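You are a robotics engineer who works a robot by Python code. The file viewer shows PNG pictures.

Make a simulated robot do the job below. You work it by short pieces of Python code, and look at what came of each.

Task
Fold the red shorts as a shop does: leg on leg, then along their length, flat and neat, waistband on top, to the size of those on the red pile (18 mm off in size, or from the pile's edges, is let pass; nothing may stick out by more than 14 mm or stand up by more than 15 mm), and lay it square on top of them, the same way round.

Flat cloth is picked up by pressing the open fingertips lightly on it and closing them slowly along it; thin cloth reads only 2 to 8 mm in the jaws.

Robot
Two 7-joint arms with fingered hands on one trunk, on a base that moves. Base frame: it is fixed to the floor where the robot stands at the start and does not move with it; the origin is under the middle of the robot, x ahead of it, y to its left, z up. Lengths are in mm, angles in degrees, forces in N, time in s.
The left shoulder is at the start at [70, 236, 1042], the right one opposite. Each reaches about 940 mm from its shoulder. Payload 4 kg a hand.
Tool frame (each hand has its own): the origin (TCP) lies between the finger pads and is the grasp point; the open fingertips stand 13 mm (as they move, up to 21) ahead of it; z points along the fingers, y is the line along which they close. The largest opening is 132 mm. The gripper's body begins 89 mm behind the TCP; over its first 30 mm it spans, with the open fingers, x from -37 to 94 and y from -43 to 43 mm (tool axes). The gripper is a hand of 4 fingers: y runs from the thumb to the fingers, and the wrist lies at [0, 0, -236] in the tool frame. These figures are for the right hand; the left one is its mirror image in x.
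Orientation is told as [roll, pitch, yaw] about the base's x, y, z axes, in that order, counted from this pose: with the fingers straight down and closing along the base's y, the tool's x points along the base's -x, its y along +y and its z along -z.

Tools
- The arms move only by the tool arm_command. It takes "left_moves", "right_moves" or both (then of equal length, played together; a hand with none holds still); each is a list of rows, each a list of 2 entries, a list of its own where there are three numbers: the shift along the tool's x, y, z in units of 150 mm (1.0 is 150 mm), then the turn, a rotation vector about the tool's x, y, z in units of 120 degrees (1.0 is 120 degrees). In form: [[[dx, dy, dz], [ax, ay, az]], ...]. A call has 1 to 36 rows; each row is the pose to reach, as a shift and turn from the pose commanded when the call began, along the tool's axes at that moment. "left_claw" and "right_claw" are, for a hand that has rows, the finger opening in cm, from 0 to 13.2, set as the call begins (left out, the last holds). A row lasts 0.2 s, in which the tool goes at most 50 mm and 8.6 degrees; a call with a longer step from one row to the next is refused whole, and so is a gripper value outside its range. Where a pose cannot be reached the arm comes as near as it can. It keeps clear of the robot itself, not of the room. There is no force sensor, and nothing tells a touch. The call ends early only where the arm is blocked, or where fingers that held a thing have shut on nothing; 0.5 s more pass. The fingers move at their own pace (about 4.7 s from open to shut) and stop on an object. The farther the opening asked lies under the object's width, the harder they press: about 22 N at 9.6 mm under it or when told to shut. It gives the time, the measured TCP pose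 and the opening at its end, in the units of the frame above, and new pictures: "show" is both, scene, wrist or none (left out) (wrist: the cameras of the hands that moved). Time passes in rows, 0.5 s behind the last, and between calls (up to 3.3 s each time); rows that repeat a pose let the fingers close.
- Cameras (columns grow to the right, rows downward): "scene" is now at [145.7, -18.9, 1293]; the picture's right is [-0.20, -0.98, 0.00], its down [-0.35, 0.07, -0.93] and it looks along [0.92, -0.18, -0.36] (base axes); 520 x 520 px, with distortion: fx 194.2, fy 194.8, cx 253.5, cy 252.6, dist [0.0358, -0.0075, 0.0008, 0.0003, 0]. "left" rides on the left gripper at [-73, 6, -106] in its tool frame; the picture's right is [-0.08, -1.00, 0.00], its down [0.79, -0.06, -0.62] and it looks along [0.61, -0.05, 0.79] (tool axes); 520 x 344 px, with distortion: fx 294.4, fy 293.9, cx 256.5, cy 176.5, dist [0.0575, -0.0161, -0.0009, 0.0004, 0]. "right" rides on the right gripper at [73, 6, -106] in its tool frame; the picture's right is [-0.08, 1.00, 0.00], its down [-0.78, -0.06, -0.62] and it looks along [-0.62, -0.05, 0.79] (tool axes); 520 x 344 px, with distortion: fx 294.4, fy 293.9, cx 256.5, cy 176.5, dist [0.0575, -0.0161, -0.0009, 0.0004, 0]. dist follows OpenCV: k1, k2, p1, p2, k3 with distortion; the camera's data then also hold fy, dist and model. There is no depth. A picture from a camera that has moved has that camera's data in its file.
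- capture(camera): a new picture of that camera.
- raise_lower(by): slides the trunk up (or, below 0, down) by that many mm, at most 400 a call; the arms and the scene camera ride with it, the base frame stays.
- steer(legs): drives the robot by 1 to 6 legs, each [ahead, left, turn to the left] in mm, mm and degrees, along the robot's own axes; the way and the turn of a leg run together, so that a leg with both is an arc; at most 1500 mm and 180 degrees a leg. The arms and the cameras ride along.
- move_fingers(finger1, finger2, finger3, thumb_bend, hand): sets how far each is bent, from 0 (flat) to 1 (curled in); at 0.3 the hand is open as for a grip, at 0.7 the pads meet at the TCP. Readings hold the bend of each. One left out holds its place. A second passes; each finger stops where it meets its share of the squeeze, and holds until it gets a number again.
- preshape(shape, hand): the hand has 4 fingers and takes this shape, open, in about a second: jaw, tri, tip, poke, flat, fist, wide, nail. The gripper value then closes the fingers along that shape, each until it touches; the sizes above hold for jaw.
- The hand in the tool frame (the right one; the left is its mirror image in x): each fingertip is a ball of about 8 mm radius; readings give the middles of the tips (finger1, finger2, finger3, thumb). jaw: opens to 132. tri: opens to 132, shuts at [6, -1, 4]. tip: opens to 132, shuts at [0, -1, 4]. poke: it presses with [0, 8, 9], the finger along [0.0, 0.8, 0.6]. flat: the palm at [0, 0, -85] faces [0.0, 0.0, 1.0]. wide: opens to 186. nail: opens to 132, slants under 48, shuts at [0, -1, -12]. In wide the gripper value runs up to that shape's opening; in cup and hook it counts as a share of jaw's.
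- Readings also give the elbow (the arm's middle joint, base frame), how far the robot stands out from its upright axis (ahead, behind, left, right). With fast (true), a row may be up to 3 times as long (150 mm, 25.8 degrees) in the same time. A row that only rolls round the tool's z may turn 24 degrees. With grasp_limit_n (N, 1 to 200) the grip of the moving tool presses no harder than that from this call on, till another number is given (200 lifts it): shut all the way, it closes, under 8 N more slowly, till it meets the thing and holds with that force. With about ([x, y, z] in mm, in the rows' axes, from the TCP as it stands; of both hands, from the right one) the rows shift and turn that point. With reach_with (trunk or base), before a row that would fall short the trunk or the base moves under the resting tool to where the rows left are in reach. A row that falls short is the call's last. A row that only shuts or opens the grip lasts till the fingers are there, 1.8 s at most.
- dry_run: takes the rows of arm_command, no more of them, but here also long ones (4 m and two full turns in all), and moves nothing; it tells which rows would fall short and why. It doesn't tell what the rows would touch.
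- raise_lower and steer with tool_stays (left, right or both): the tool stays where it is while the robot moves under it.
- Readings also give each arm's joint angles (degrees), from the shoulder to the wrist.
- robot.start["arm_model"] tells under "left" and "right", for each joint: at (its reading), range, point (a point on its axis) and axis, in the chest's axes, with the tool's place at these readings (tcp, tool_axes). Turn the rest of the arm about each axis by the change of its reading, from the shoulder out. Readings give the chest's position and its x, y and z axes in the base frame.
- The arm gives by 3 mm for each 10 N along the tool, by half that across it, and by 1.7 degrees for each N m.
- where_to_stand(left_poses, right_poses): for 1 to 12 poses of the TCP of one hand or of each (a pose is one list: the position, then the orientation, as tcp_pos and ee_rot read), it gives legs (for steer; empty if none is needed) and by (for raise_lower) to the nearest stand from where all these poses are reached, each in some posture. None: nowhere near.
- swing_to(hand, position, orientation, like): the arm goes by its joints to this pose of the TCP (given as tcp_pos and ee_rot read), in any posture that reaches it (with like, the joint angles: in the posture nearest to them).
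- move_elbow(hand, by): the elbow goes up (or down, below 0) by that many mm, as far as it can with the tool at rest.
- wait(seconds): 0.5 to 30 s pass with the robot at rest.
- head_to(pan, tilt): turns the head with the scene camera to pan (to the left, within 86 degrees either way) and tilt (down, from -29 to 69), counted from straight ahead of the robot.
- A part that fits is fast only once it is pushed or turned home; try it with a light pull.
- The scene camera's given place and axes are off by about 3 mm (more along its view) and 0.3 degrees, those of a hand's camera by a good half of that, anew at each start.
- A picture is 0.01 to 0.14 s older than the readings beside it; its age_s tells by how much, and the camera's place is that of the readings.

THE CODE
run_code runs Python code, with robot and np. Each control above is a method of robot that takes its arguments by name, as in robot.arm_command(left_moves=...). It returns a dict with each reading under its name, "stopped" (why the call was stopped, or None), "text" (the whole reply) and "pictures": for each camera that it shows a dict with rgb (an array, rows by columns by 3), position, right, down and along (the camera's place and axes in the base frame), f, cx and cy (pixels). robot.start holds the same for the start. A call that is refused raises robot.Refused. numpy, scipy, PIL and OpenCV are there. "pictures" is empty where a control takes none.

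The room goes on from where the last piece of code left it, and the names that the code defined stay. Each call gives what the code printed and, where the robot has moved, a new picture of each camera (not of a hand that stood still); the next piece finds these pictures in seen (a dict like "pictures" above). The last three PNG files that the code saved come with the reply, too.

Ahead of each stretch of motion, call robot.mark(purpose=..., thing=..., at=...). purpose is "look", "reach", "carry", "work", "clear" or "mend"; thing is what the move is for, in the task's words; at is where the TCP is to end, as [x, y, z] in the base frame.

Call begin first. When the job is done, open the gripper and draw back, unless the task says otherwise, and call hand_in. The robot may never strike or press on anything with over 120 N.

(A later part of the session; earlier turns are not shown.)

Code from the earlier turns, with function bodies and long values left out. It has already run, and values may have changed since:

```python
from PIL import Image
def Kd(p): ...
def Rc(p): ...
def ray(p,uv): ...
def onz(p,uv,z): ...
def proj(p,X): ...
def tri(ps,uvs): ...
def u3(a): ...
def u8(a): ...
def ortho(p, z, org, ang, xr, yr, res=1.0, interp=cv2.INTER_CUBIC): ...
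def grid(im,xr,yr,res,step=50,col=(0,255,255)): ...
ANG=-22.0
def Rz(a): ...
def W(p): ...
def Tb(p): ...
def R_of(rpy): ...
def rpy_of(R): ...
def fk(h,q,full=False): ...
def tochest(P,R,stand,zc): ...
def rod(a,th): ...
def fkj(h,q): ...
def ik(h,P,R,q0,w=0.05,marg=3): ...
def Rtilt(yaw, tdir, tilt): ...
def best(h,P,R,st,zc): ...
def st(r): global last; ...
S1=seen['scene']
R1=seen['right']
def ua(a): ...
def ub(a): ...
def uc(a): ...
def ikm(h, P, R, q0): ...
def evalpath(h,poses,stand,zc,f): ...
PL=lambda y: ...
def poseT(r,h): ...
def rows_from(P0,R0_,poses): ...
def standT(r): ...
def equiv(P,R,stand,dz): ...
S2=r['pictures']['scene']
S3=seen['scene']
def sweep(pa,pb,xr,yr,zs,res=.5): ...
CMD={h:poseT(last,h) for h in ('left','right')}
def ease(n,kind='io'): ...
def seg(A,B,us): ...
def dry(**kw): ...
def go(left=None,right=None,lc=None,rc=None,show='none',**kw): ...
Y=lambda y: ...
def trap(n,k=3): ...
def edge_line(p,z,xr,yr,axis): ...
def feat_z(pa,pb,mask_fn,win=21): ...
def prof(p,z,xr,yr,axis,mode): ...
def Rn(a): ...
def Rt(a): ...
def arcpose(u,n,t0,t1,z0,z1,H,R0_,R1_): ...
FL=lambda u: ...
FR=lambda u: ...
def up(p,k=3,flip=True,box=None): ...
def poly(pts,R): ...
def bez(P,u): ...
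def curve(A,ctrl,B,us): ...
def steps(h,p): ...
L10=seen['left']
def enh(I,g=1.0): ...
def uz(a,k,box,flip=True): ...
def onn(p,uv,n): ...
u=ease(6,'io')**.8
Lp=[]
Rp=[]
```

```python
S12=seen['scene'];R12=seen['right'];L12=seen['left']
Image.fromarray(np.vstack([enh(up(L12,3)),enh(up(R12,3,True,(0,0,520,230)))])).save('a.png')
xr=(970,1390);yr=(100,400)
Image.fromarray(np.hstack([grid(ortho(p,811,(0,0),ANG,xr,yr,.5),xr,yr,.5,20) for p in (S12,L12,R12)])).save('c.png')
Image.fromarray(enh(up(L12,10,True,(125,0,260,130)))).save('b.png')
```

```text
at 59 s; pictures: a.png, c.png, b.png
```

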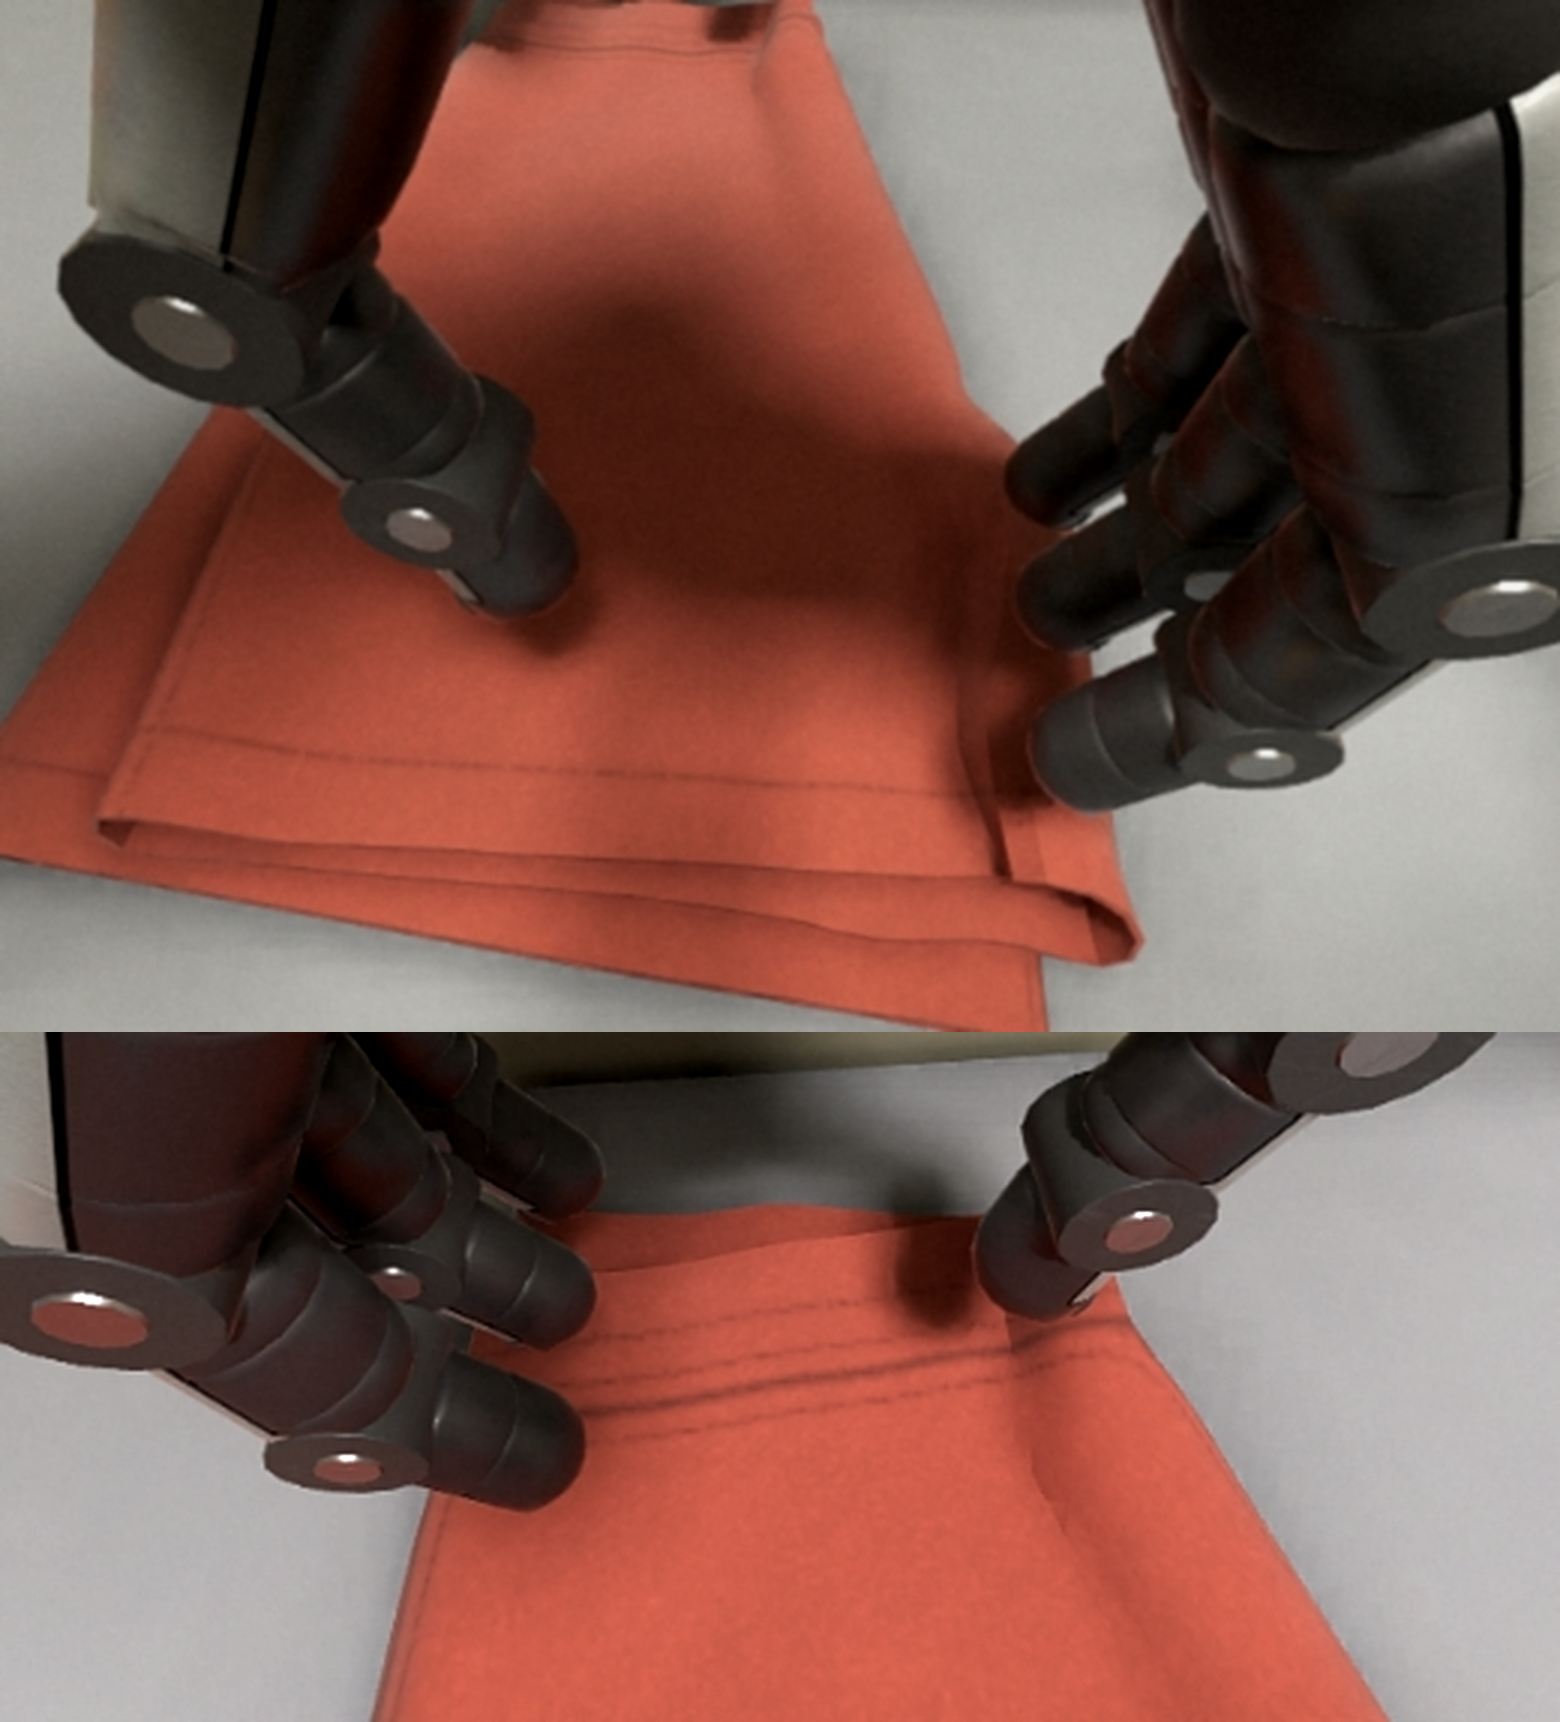

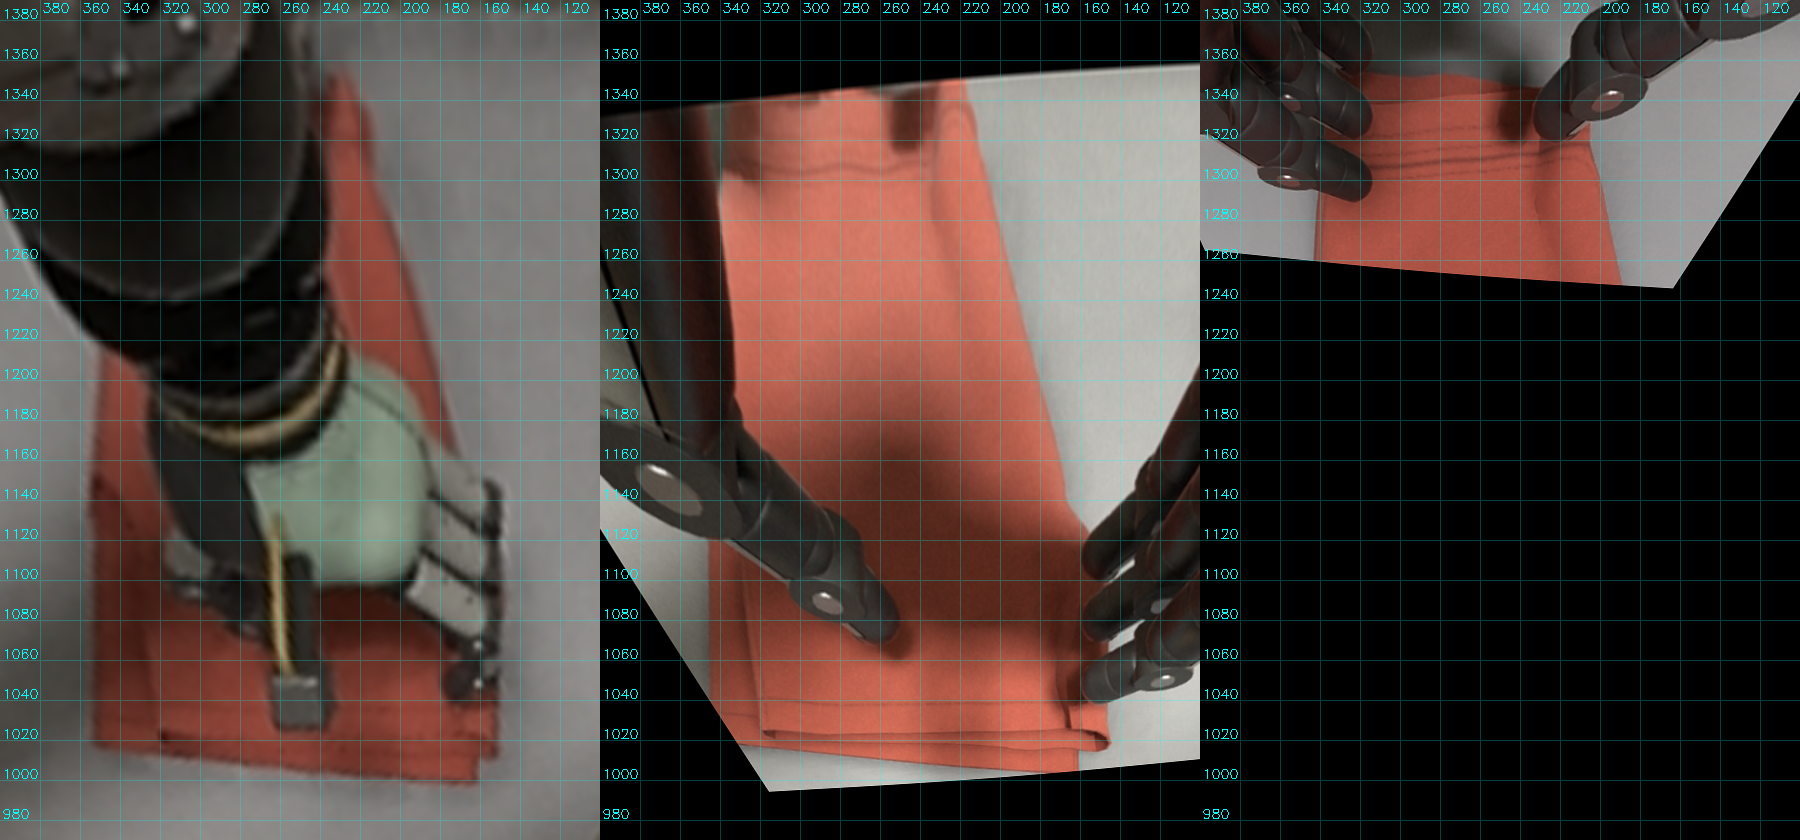

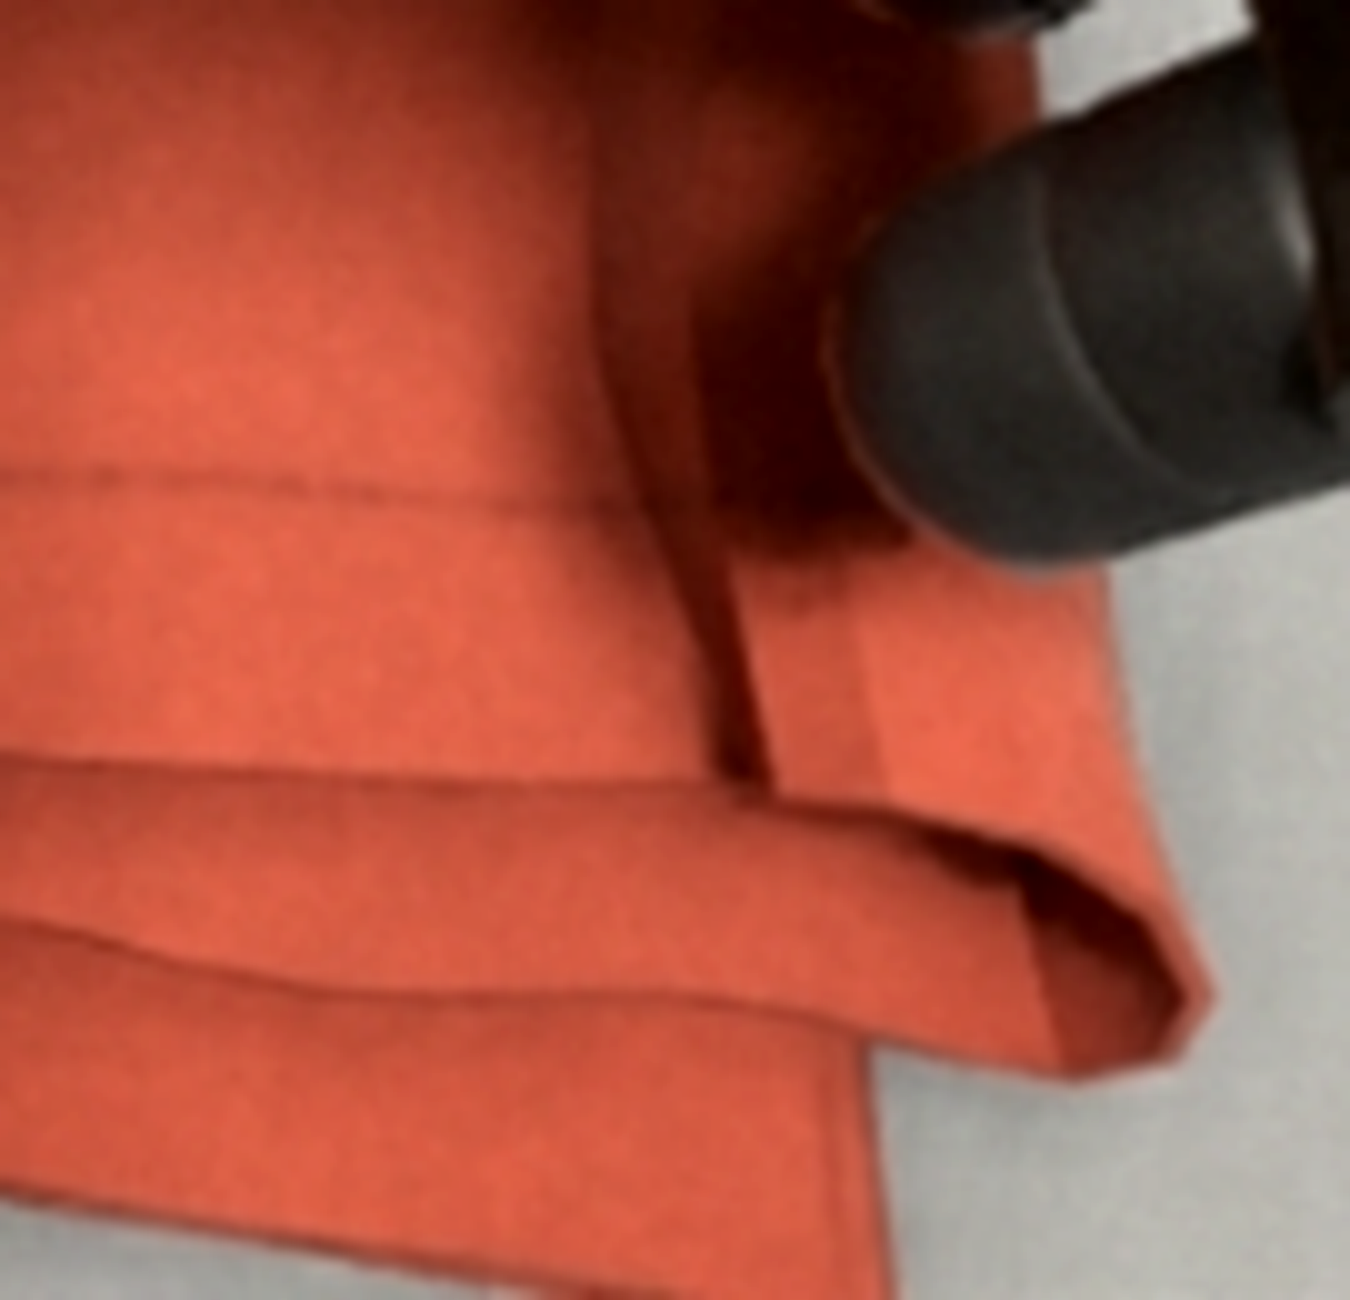

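```python
bp=(215,275,385,344)
pts={'top waist':(195,325),'top fold':(1378,350),'low waist':(155,415),'low fold':(1305,455),'shadow waist':(158,465),'shadow fold':(1275,520)}
def ont(p,uv,t):
    r=Tb(ray(p,uv));o=Tb(p['position']);return o+r*((t-o[1])/r[:,1])[:,None]
for k,v in pts.items():print(k,[ont(L10,uz(v,9,bp),t)[0] for t in (50,60)])
print(Tb(R1['position']))
for nm,a,b in [('waist L',(585,182),(197,312)),('band L',(538,257),(362,315)),('near L',(122,885),(1378,345))]:
    X,e=tri([R1,L10],[ua(a),uz(b,9,bp)]);print(nm,Tb(X),e)
xr=(1060,1360);yr=(-200,100)
Image.fromarray(np.hstack([grid(ortho(p,831,(0,0),ANG,xr,yr,.45),xr,yr,.45,20) for p in (R1,S1,S12)])).save('a.png')
Image.fromarray(np.hstack([grid(ortho(p,831,(0,0),ANG,xr,yr,.45),xr,yr,.45,20) for p in (L10,S3,S2)])).save('b.png')
```

```text
top waist [array([1294.1,   50. ,  821.4]), array([1289.6,   60. ,  827. ])]
top fold [array([1095.7,   50. ,  827.1]), array([1095.9,   60. ,  832.6])]
low waist [array([1305.9,   50. ,  804.8]), array([1301.1,   60. ,  810.7])]
low fold [array([1106.7,   50. ,  808.2]), array([1106.6,   60. ,  814.1])]
shadow waist [array([1308.2,   50. ,  795.4]), array([1303.3,   60. ,  801.6])]
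shadow fold [array([1111.2,   50. ,  795.9]), array([1111.1,   60. ,  802.1])]
[1011.4 -142.9 1119.2]
waist L [1290.6   56.1  827.3] [0.4, 0.4]
band L [1263.5   54.9  827.7] [0.4, 0.4]
near L [1097.5   51.1  829.1] [1.8, 1.8]
at 59 s; pictures: none, as the robot has not moved
```

```python
xr=(1060,1360);yr=(-190,100)
Image.fromarray(np.hstack([grid(ortho(p,828,(0,0),ANG,xr,yr,.45),xr,yr,.45,20) for p in (R1,S1,S12)])).save('a.png')
Image.fromarray(np.hstack([grid(ortho(p,828,(0,0),ANG,xr,yr,.45),xr,yr,.45,20) for p in (L10,S3,S2)])).save('b.png')
```

```text
at 59 s; pictures: a.png, b.png
```

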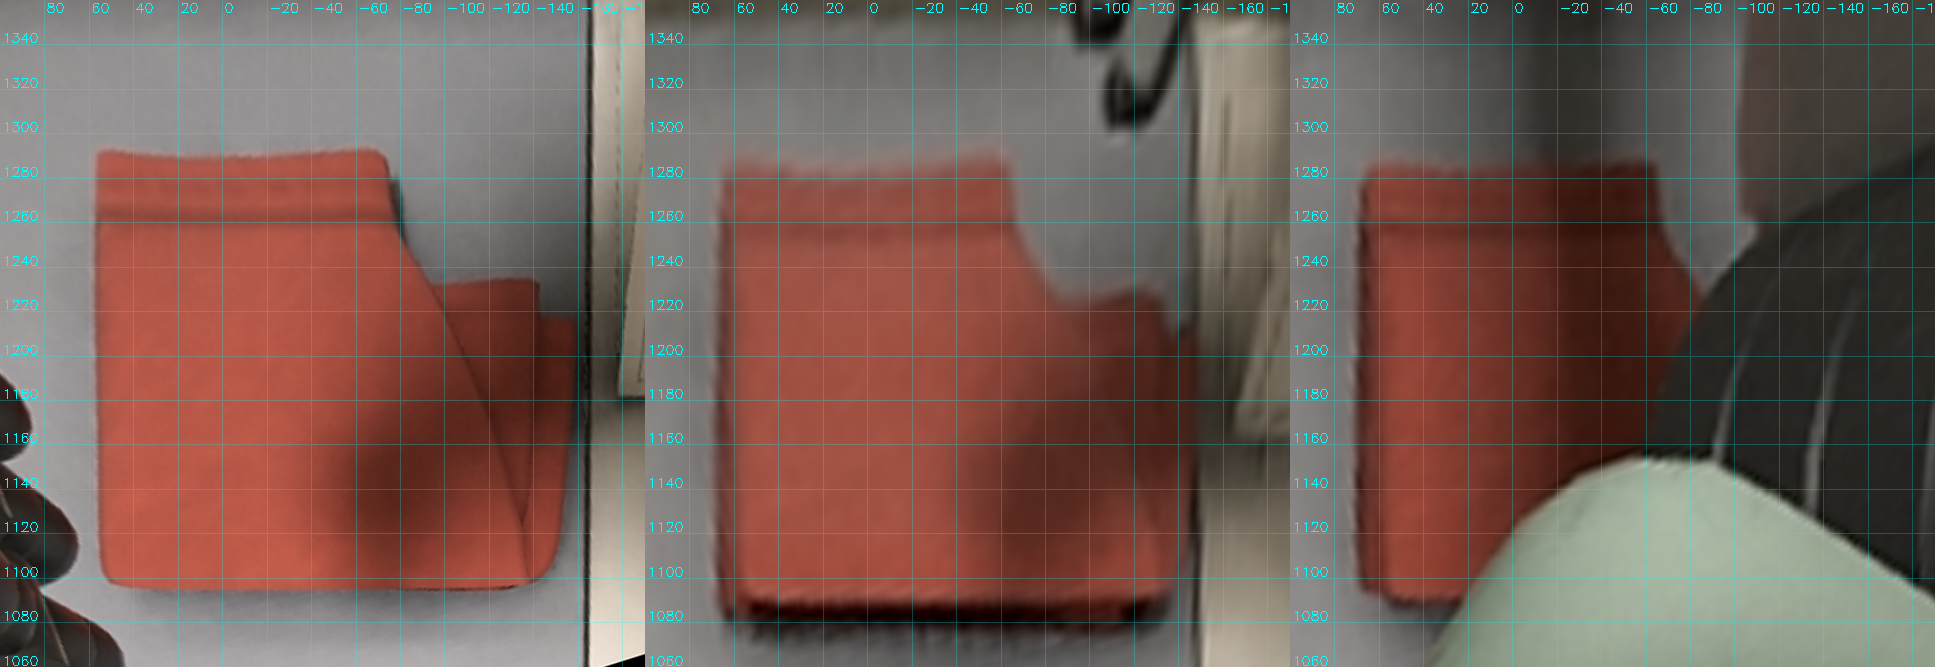

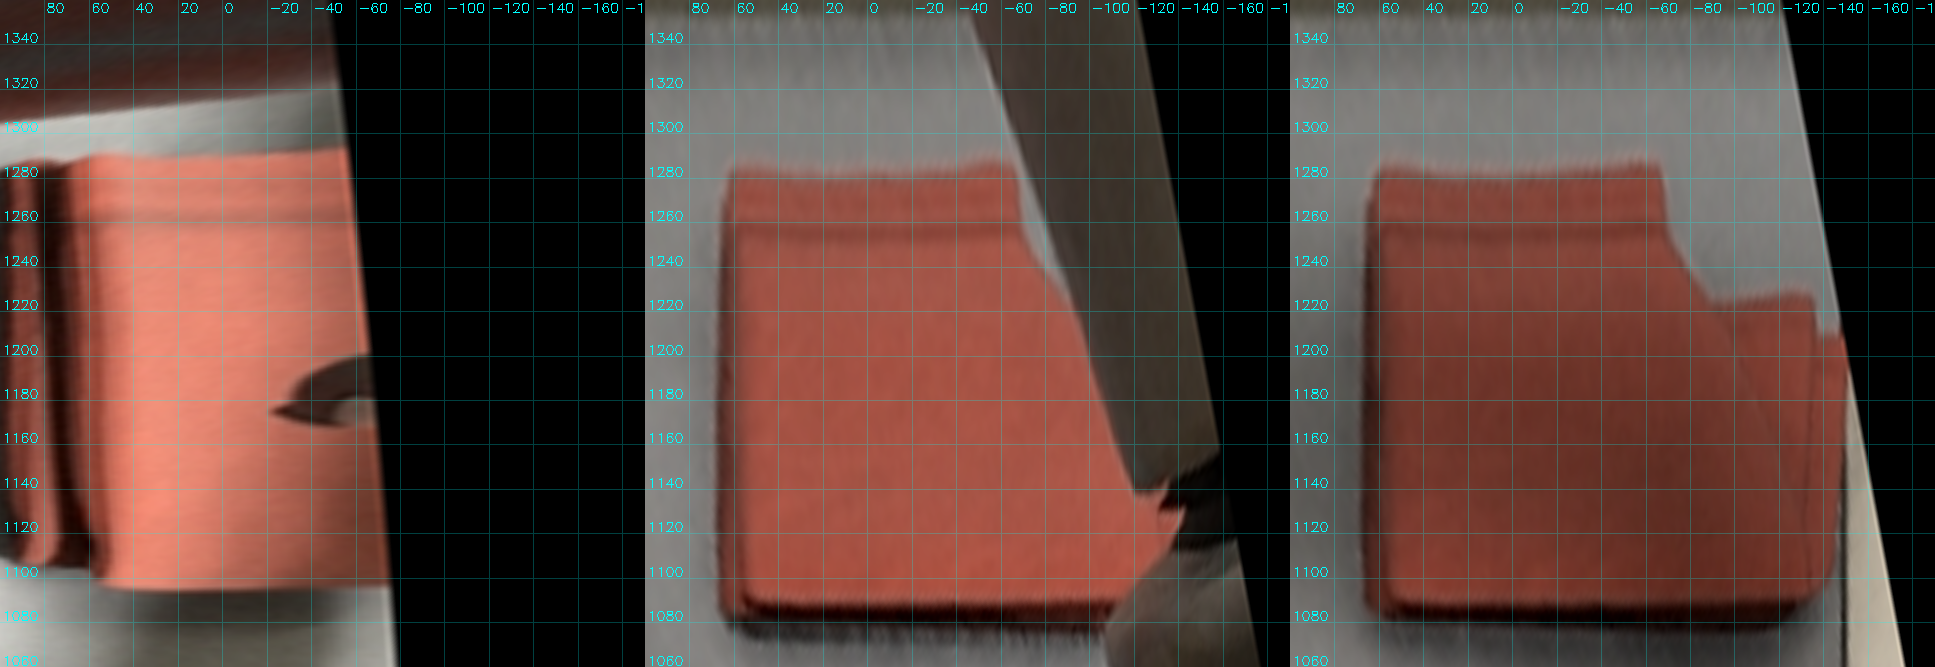

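```python
for hd in (0,5,10):
  for zc in (1112,1190):
    stand=(712,33,hd)
    print(hd,zc,'R',evalpath('right',[(P,Y(90)) for P in [(1190,185,950),(1140,195,822),(1150,190,1040),(1300,-100,1040),(1110,-100,855)]],stand,zc,'up'))
    print(hd,zc,'L',evalpath('left',[(P,Y(90)) for P in [(1150,320,822),(1160,315,1040),(1300,25,1040),(1110,25,855)]],stand,zc,'up'))
```

```text
0 1112 R [([129, -17, -115, 75, -63, 46, 4], 0, 6), ([111, -16, -110, 83, -66, 23, 11], 0, 7), ([144, -16, -115, 78, -58, 59, 9], 0, 7), ([138, 9, -135, 78, -69, 54, -32], 0, 12), ([127, 30, -122, 130, -61, 17, 5], 0, 14)]
0 1112 L [([125, 52, -131, 123, -69, 11, -25], 0, 15), ([157, 40, -138, 113, -76, 44, -33], 0, 8), ([136, -9, -134, 64, -65, 62, -22], 0, 13), ([125, 7, -116, 117, -56, 22, 18], 0, 27)]
0 1190 R [([117, -16, -113, 75, -66, 33, 3], 0, 7), ([99, -17, -111, 79, -68, 13, 7], 0, 6), ([132, -15, -111, 82, -62, 45, 11], 0, 8), ([131, 14, -131, 84, -66, 42, -26], 0, 16), ([114, 29, -124, 127, -61, 5, 3], 0, 17)]
0 1190 L [([110, 53, -127, 119, -66, 1, -28], 0, 18), ([146, 46, -134, 119, -74, 32, -27], 0, 10), ([128, -5, -128, 70, -64, 49, -17], 0, 18), ([113, 5, -119, 114, -57, 11, 16], 0, 27)]
5 1112 R [([130, -10, -117, 81, -60, 44, 9], 0, 13), ([113, -11, -113, 89, -63, 24, 16], 0, 12), ([143, -10, -115, 83, -60, 56, 12], 0, 13), ([141, 17, -136, 83, -70, 51, -30], 0, 11), ([128, 36, -124, 134, -62, 16, 7], 0, 10)]
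5 1112 L [([121, 45, -128, 118, -67, 13, -26], 0, 17), ([153, 34, -135, 109, -73, 45, -33], 0, 11), ([135, -17, -138, 58, -59, 68, -20], 0, 6), ([124, 1, -115, 112, -55, 23, 15], 0, 24)]
5 1190 R [([120, -10, -117, 83, -61, 33, 9], 0, 13), ([101, -12, -114, 85, -65, 13, 12], 0, 11), ([134, -9, -114, 88, -59, 44, 16], 0, 14), ([133, 22, -132, 89, -67, 39, -24], 0, 15), ([114, 36, -124, 131, -63, 2, 5], 0, 13)]
5 1190 L [([109, 45, -126, 115, -64, 3, -29], 0, 20), ([142, 39, -132, 115, -70, 33, -28], 0, 14), ([126, -13, -129, 62, -64, 53, -20], 0, 10), ([113, 0, -118, 110, -57, 13, 13], 0, 23)]
10 1112 R [([132, -4, -120, 88, -58, 43, 13], 0, 19), ([116, -6, -116, 95, -59, 23, 21], 0, 17), ([143, -5, -117, 88, -59, 54, 15], 0, 18), ([143, 24, -137, 88, -73, 48, -29], 0, 10), ([129, 43, -124, 138, -66, 14, 9], 0, 6)]
10 1112 L [([120, 37, -126, 114, -65, 14, -27], 0, 19), ([149, 28, -132, 105, -70, 46, -34], 0, 14), ([139, -22, -145, 59, -31, 74, 0], 1, -1), ([123, -3, -113, 108, -57, 24, 12], 0, 20)]
10 1190 R [([121, -4, -118, 89, -60, 32, 13], 0, 19), ([103, -6, -116, 91, -62, 13, 17], 0, 17), ([135, -4, -116, 94, -57, 43, 20], 0, 19), ([134, 29, -132, 94, -71, 36, -23], 0, 13), ([114, 43, -124, 135, -66, 0, 7], 0, 9)]
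10 1190 L [([107, 37, -125, 110, -63, 5, -30], 0, 21), ([140, 32, -130, 111, -67, 35, -29], 0, 17), ([127, -21, -134, 57, -57, 60, -18], 0, 2), ([110, -5, -114, 105, -61, 13, 9], 0, 18)]
at 59 s; pictures: none, as the robot has not moved
```

```python
for stand in ((712,33,5),(680,25,5)):
  for zc in (1112,1200,1270):
    print(stand,zc,'R',evalpath('right',[((1140,190,822),Y(90)),((1290,-100,1040),Y(90)),((1120,-100,850),Rtilt(90,0,30)),((1120,-100,850),Rtilt(90,0,45)),((1080,-100,870),Rtilt(90,0,45))],stand,zc,'up'))
    print(stand,zc,'L',evalpath('left',[((1150,320,822),Y(90)),((1290,28,1040),Y(90)),((1120,28,850),Rtilt(90,0,30)),((1120,28,850),Rtilt(90,0,45)),((1080,28,870),Rtilt(90,0,45))],stand,zc,'up'))
```

```text
(712, 33, 5) 1112 R [([114, -10, -114, 91, -61, 24, 17], 0, 13), ([141, 18, -135, 86, -71, 50, -28], 0, 12), ([113, 30, -110, 143, -83, -17, 28], 33, -1), ([119, 1, -128, 143, -83, -31, 60], 59, -1), ([124, -10, -122, 143, -83, -17, 69], 81, -1)]
(712, 33, 5) 1112 L [([121, 45, -128, 118, -67, 13, -26], 0, 17), ([136, -15, -134, 60, -63, 65, -22], 0, 8), ([128, -8, -113, 129, -64, -10, 39], 0, 15), ([128, -21, -114, 133, -76, -23, 59], 0, 2), ([129, -22, -106, 138, -83, -17, 67], 2, -1)]
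(712, 33, 5) 1200 R [([100, -11, -115, 85, -64, 12, 12], 0, 12), ([132, 23, -130, 92, -67, 37, -22], 0, 17), ([100, 26, -121, 143, -83, -40, 35], 9, -1), ([108, -15, -146, 143, -83, -48, 81], 19, -1), ([109, -22, -144, 143, -83, -41, 87], 52, -1)]
(712, 33, 5) 1200 L [([106, 45, -124, 114, -65, 1, -29], 0, 19), ([126, -10, -126, 67, -64, 49, -18], 0, 13), ([111, -12, -120, 123, -68, -24, 38], 0, 11), ([107, -22, -124, 125, -83, -37, 58], 5, -1), ([113, -22, -119, 132, -83, -32, 62], 16, -1)]
(712, 33, 5) 1270 R [([88, -11, -114, 78, -66, 3, 5], 0, 12), ([123, 26, -128, 94, -66, 28, -21], 0, 18), ([96, 20, -135, 137, -70, -52, 31], 0, 7), ([95, 1, -146, 135, -83, -61, 63], 16, -1), ([104, -22, -146, 143, -83, -44, 88], 26, -1)]
(712, 33, 5) 1270 L [([93, 44, -121, 108, -62, -6, -34], 0, 22), ([118, -9, -124, 69, -63, 39, -16], 0, 14), ([97, -12, -125, 116, -70, -34, 34], 0, 11), ([94, -22, -132, 116, -83, -46, 54], 6, -1), ([98, -22, -129, 123, -83, -43, 58], 19, -1)]
(680, 25, 5) 1112 R [([113, -12, -115, 83, -63, 26, 11], 0, 11), ([137, 13, -136, 76, -73, 52, -34], 0, 11), ([112, 33, -110, 143, -83, -21, 25], 11, -1), ([118, 10, -127, 143, -83, -36, 51], 37, -1), ([122, 0, -123, 143, -83, -23, 58], 64, -1)]
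(680, 25, 5) 1112 L [([121, 42, -129, 111, -66, 15, -30], 0, 18), ([134, -19, -144, 54, -53, 73, -19], 0, 3), ([126, -4, -116, 125, -62, -11, 31], 0, 19), ([126, -16, -118, 130, -73, -25, 51], 0, 7), ([132, -19, -112, 136, -75, -20, 60], 0, 4)]
(680, 25, 5) 1200 R [([99, -13, -116, 77, -65, 15, 6], 0, 10), ([129, 19, -132, 83, -68, 40, -27], 0, 15), ([109, 24, -130, 140, -69, -38, 27], 0, 4), ([110, -11, -147, 142, -81, -52, 76], 0, 0), ([110, -22, -145, 143, -83, -44, 87], 32, -1)]
(680, 25, 5) 1200 L [([106, 43, -125, 107, -64, 4, -33], 0, 20), ([123, -14, -132, 56, -66, 54, -26], 0, 9), ([111, -8, -122, 120, -65, -24, 30], 0, 15), ([108, -20, -127, 122, -79, -38, 53], 0, 3), ([112, -22, -122, 129, -83, -34, 61], 5, -1)]
(680, 25, 5) 1270 R [([87, -13, -114, 69, -67, 6, -1], 0, 10), ([121, 22, -128, 85, -67, 30, -25], 0, 17), ([95, 26, -130, 132, -67, -49, 19], 0, 12), ([95, 0, -146, 131, -83, -61, 62], 5, -1), ([101, -10, -146, 139, -83, -52, 75], 16, -1)]
(680, 25, 5) 1270 L [([94, 42, -122, 101, -61, -2, -37], 0, 23), ([115, -12, -128, 58, -65, 43, -24], 0, 11), ([97, -7, -124, 113, -67, -34, 25], 0, 16), ([94, -19, -132, 113, -81, -48, 49], 0, 3), ([98, -22, -130, 121, -83, -44, 57], 8, -1)]
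at 59 s; pictures: none, as the robot has not moved
```

```python
robot.mark(purpose='reach',thing='red shorts',at=W([1140,390,950]).tolist())
r=st(robot.raise_lower(by=90))
CMD={h:poseT(last,h) for h in ('left','right')}
u=trap(14,3)
Lp=seg(CMD['left'],((1140,390,950),Y(87)),u);Rp=seg(CMD['right'],((1185,165,950),Y(87)),u)
dry(left=Lp,right=Rp);print(steps('left',Lp),steps('right',Rp))
r=go(left=Lp,right=Rp,lc=5.6,rc=5.6)
```

```text
t 60.4 stopped None base [676.1, -241.3, 34.9] [717.3  29.5] chest z 1201.5
  left T [1054.3  203.8  949.3] rpyT [   0.1   -0.1 -179.8] open 65.4 q [116, -20, -99, 95, -70, 23, 60]
  right T [1306.1  275.4  951.7] rpyT [-0.3  0.2 -0.1] open 59.5 q [125, 52, -130, 100, -76, 19, 101]
left hand would fall short: row 13 (row 13: the arm would meet the robot's body; short by 11.0 mm and 5.0 degrees; another posture of the arm reaches the last pose; with reach_with the robot looks for a place from which the rows are in reach)
left fingertips at the last pose, as now bent (base frame): [[1176.0, -28.0, 946.0], [1167.0, -49.0, 946.0], [1157.0, -69.0, 946.0], [1242.0, -84.0, 947.0]]
right fingertips at the last pose, as now bent (base frame): [[1116.0, -295.0, 944.0], [1126.0, -274.0, 944.0], [1135.0, -253.0, 944.0], [1196.0, -307.0, 946.0]]
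(np.float64(17.1), np.float64(7.8)) (np.float64(13.7), np.float64(7.3))
t 63.9 stopped None base [676.1, -241.3, 34.9] [717.3  29.5] chest z 1202.8
  left T [1134.3  375.   951.8] rpyT [-0.1 -0.1 94.1] open 55.8 q [118, -21, -121, 66, -61, 39, -52]
  right T [1187.9  168.1  950.1] rpyT [-0.2 -0.5 84.9] open 56.1 q [137, 67, -131, 137, -80, 13, 37]
    left meas-cmd [ -5.7 -15.    1.8] tips [[-22.8, 36.6, 5.5], [0.0, 35.5, 4.8], [23.0, 35.6, 4.8], [0.4, -36.7, 4.4]]
    right meas-cmd [2.9 3.1 0.1] tips [[23.7, 36.1, 5.3], [0.3, 36.4, 5.2], [-22.7, 35.8, 5.8], [0.4, -38.2, 2.8]]
at 64 s; pictures: scene, right, left
```

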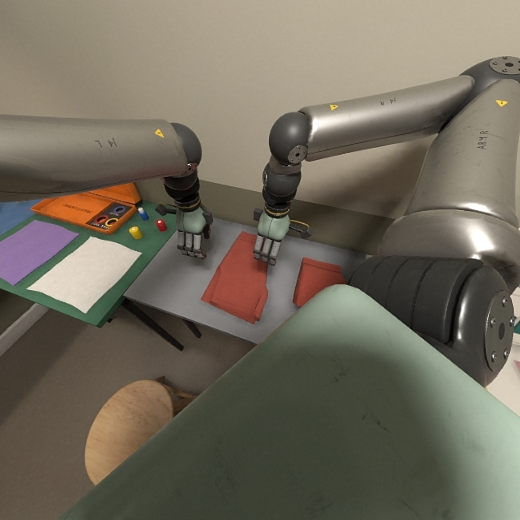

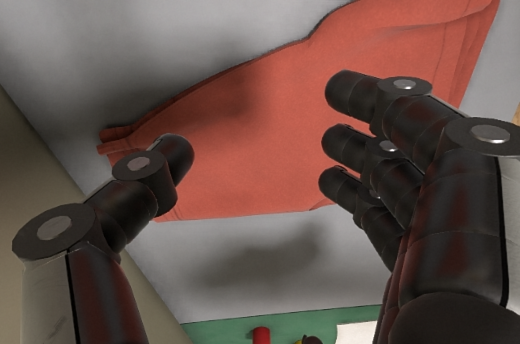

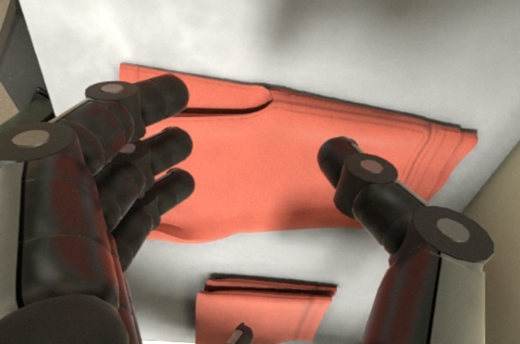

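```python
S13=seen['scene'];R13=seen['right'];L13=seen['left']
cur=standT(last);th=3-cur[2]
d=Rz(cur[2]+th/2).T@np.array([687-cur[0],29-cur[1],0])/np.sinc(np.radians(th/2)/np.pi);print(d,th)
robot.mark(purpose='reach',thing='red shorts',at=last['left_tcp_pos'])
r=st(robot.steer(legs=[[float(d[0]),float(d[1]),float(th)]],tool_stays='both'))
if r['stopped']:print(r['text'])
r=st(robot.head_to(pan=5,tilt=52))
```

```text
[-27.5  15.2   0. ] -53.9
t 72.1 stopped None base [648.1, -226.4, -19.1] [685.7  32.9] chest z 1202.9
  left T [1135.1  375.4  951. ] rpyT [ 0.   0.1 94. ] open 55.8 q [130, 54, -132, 117, -73, 17, -32]
  right T [1188.7  168.3  949.5] rpyT [ 0.  -0.2 84.4] open 56.1 q [118, -10, -118, 80, -62, 32, 10]
t 73.6 stopped None base [648.0, -226.4, -19.1] [685.6  32.8] chest z 1202.9
  left T [1135.2  375.3  951. ] rpyT [ 0.   0.1 94. ] open 55.8 q [130, 54, -132, 117, -73, 17, -32]
  right T [1188.9  167.9  949.6] rpyT [ 0.  -0.2 84.4] open 56.1 q [118, -10, -118, 80, -62, 32, 10]
at 74 s; pictures: scene
```

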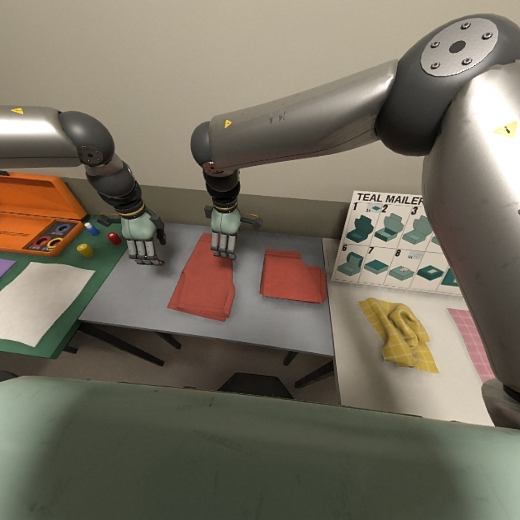

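```python
S14=seen['scene'];R14=robot.capture(camera='right')['pictures']['right'];L14=robot.capture(camera='left')['pictures']['left']
CMD={h:poseT(last,h) for h in ('left','right')}
xr=(970,1390);yr=(100,400)
Image.fromarray(np.hstack([grid(ortho(p,811,(0,0),ANG,xr,yr,.46),xr,yr,.46,20) for p in (S14,L14,R14)])).save('a.png')
Image.fromarray(np.vstack([enh(up(L14,3,True,(0,40,520,344))),enh(up(R14,3,True,(0,0,520,250)))])).save('b.png')
xr=(1060,1360);yr=(-190,100)
Image.fromarray(np.hstack([grid(ortho(p,828,(0,0),ANG,xr,yr,.45),xr,yr,.45,20) for p in (S14,L14)])).save('c.png')
```

```text
at 74 s; pictures: a.png, b.png, c.png
```

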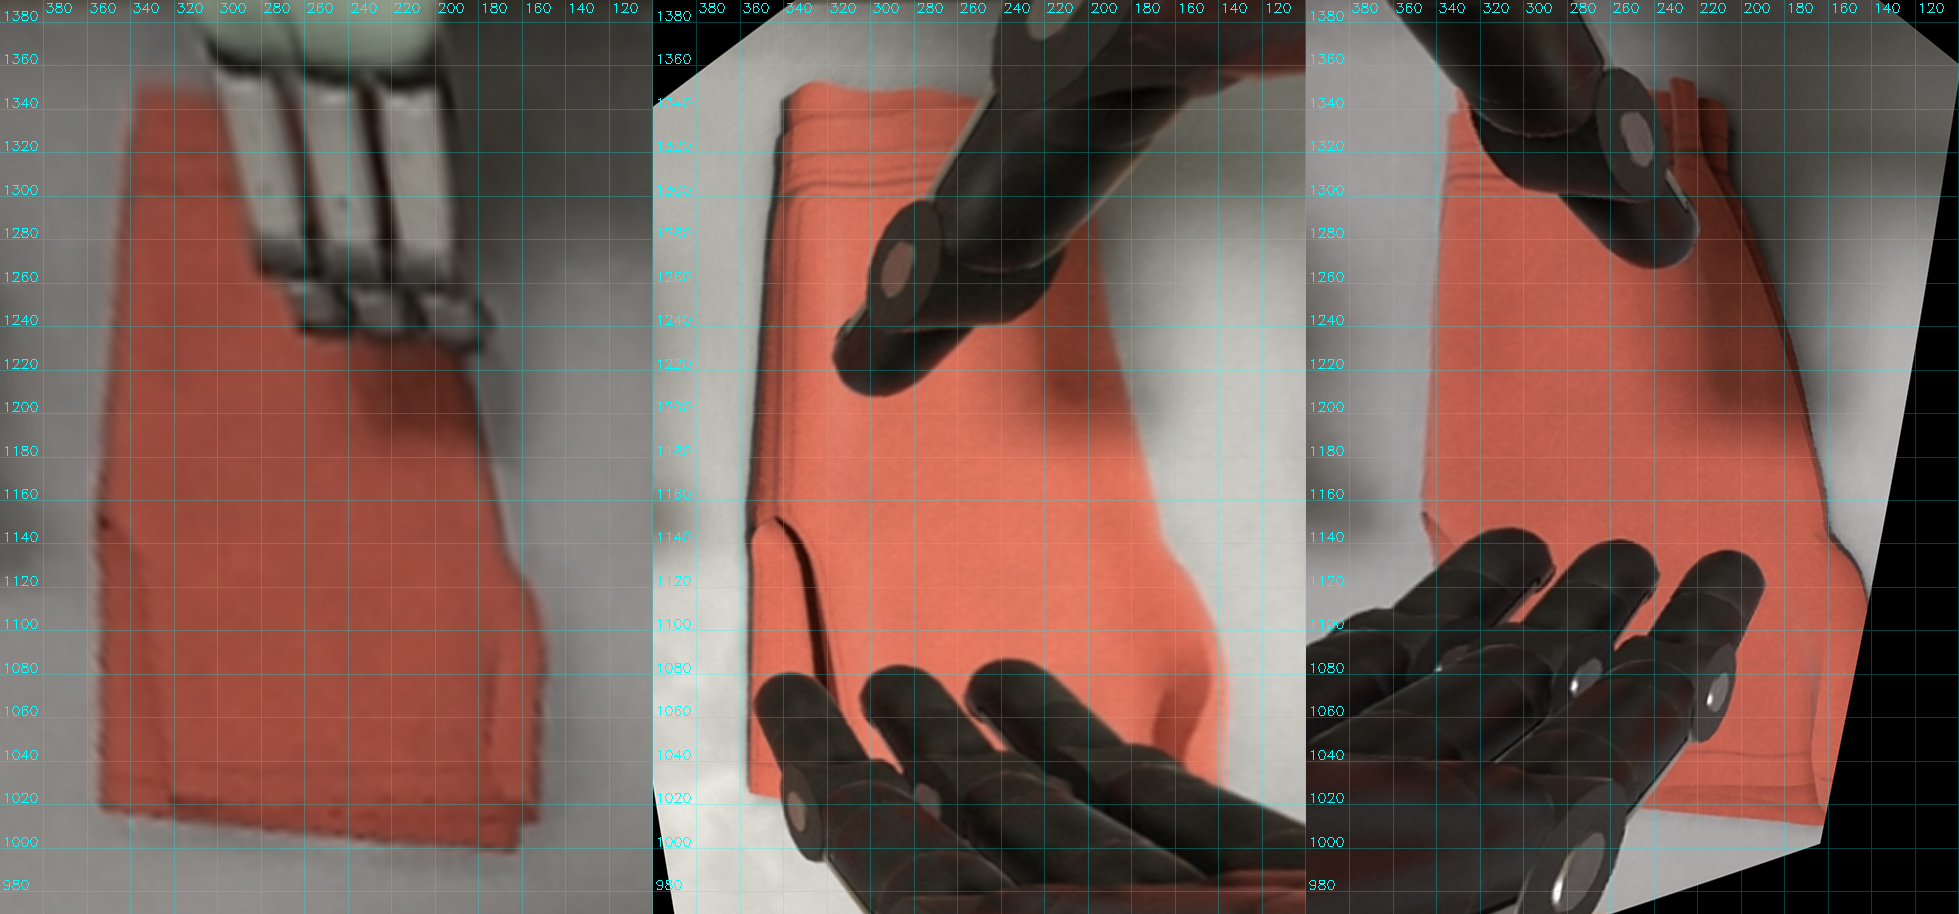

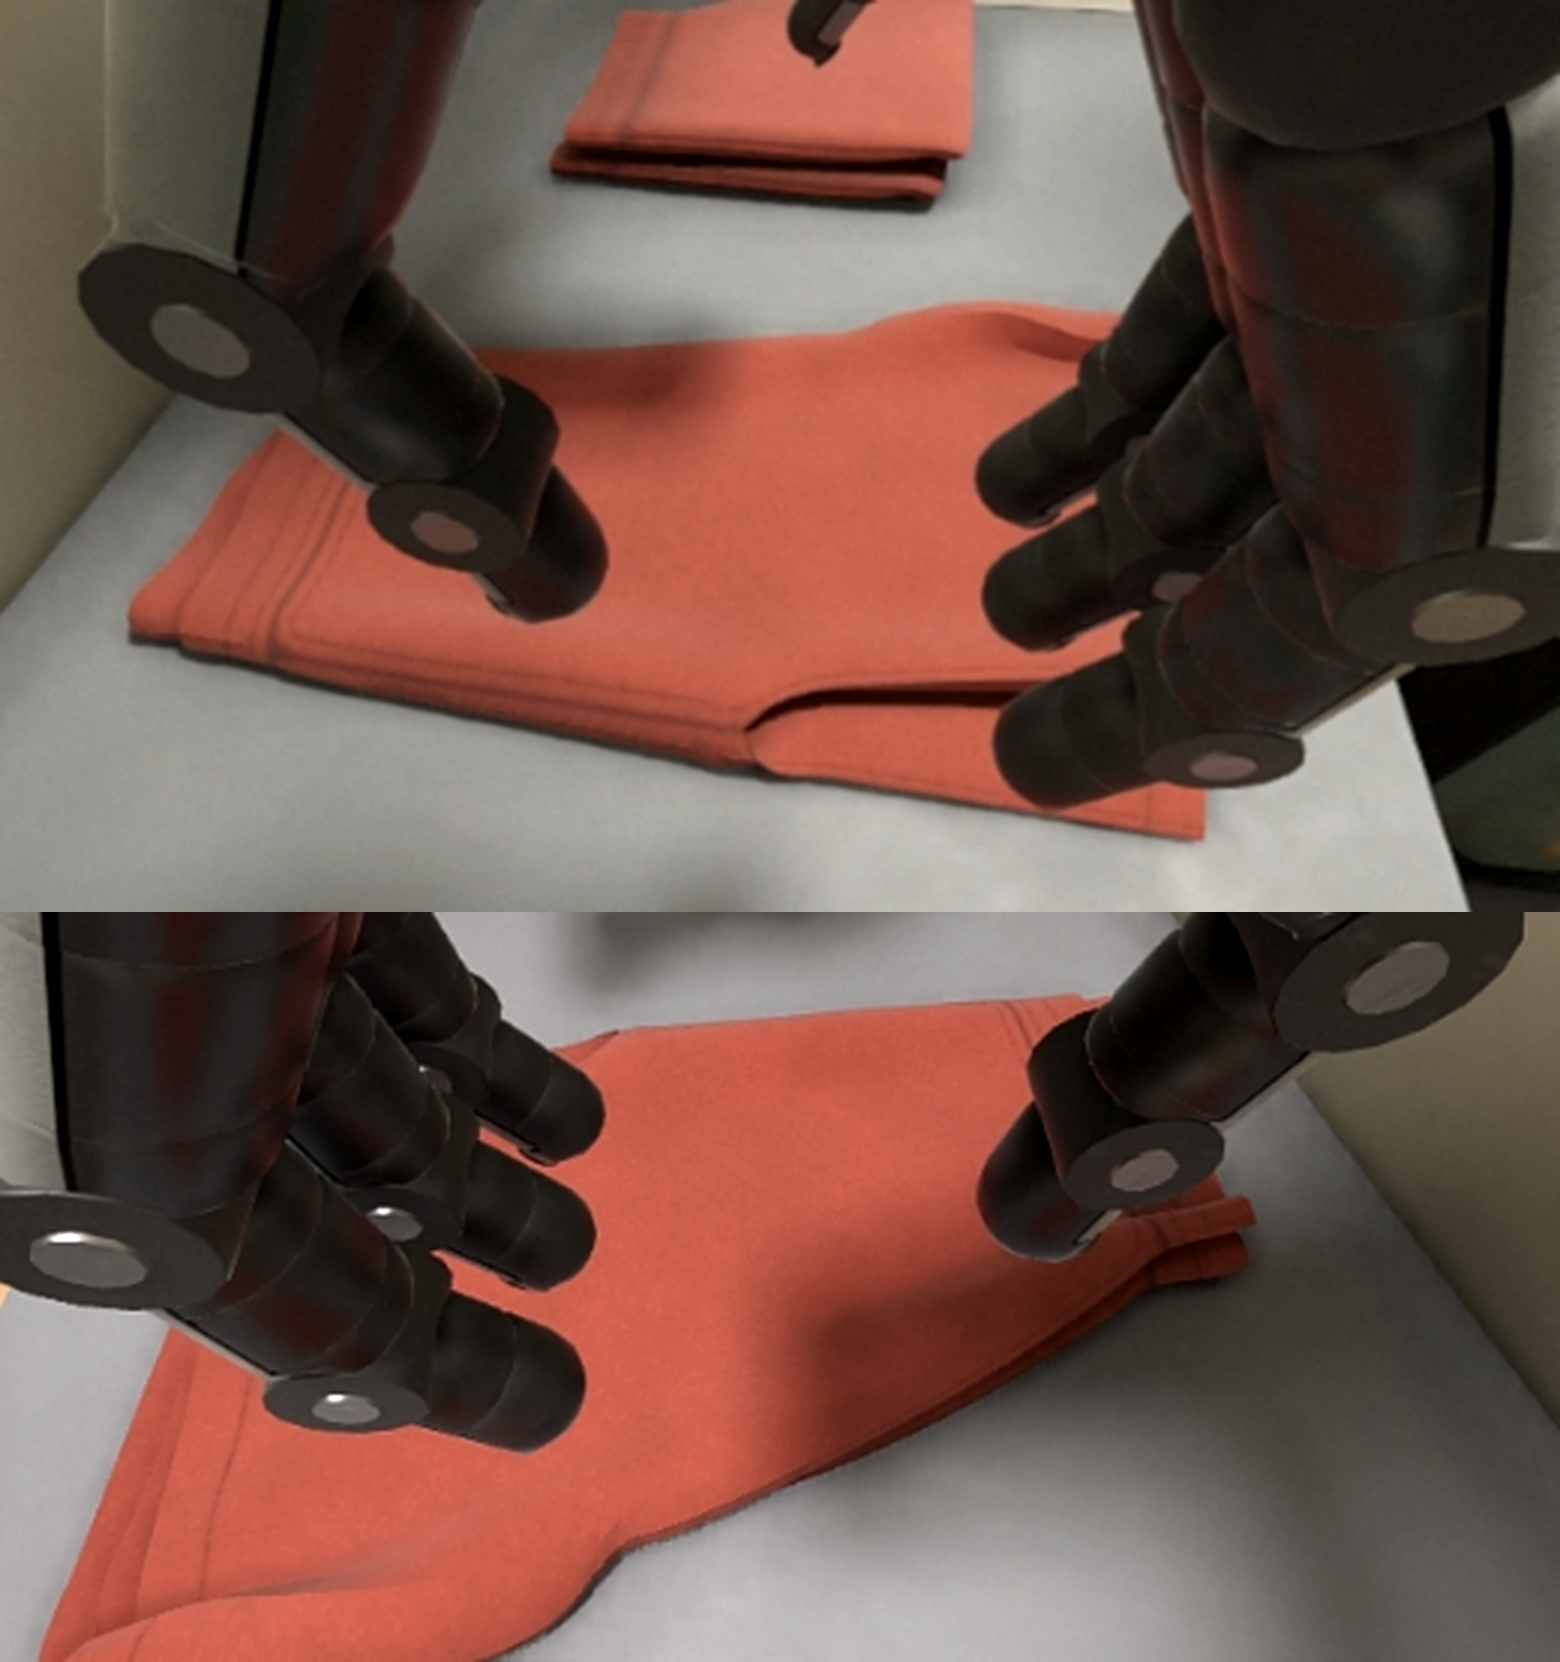

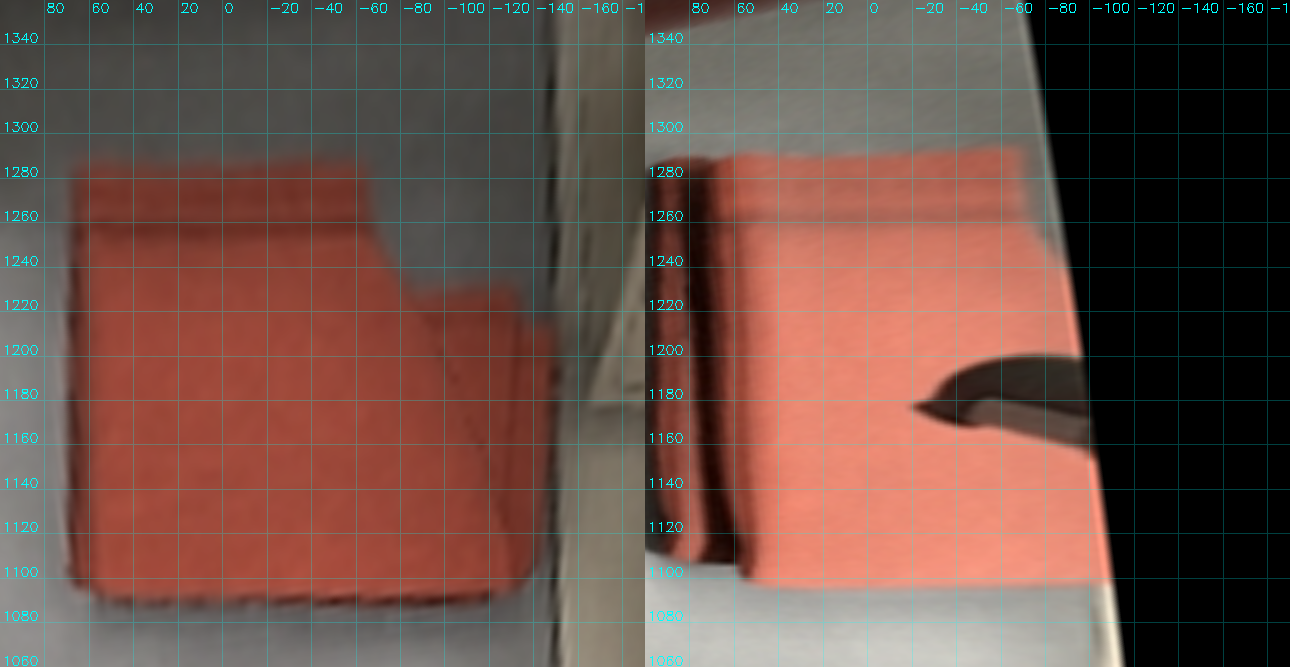

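```python
YG=85.7
GL=(np.array([1149.5,316,818.5]),Rt(0.5)@Y(YG));GR=(np.array([1143.5,184,819.5]),Rt(0.5)@Y(YG))
print('thumb z',(GL[1]@np.array([0,-36,4]))[2],(GL[1]@np.array([0,36,4]))[2])
Lq=[((1149.5,316,870),Y(YG)),GL,((1160,316,1040),Y(YG)),((1230,170,1060),Y(90)),((1300,30,1050),Y(90)),((1200,30,940),Rtilt(90,0,15)),((1115,30,850),Rtilt(90,0,30))]
Rq=[((1143.5,184,870),Y(YG)),GR,((1154,184,1040),Y(YG)),((1233,38,1060),Y(90)),((1303,-102,1050),Y(90)),((1203,-102,940),Rtilt(90,0,15)),((1118,-102,850),Rtilt(90,0,30))]
dry(left=Lq,right=Rq)
```

```text
thumb z -4.3131186650383615 -3.686576719475009
every row is in reach
left fingertips at the last pose, as now bent (base frame): [[1027.0, -360.0, 827.0], [1018.0, -381.0, 827.0], [1010.0, -402.0, 827.0], [1076.0, -405.0, 865.0]]
right fingertips at the last pose, as now bent (base frame): [[962.0, -525.0, 827.0], [971.0, -504.0, 827.0], [980.0, -482.0, 827.0], [1029.0, -527.0, 866.0]]
at 74 s; pictures: scene
```

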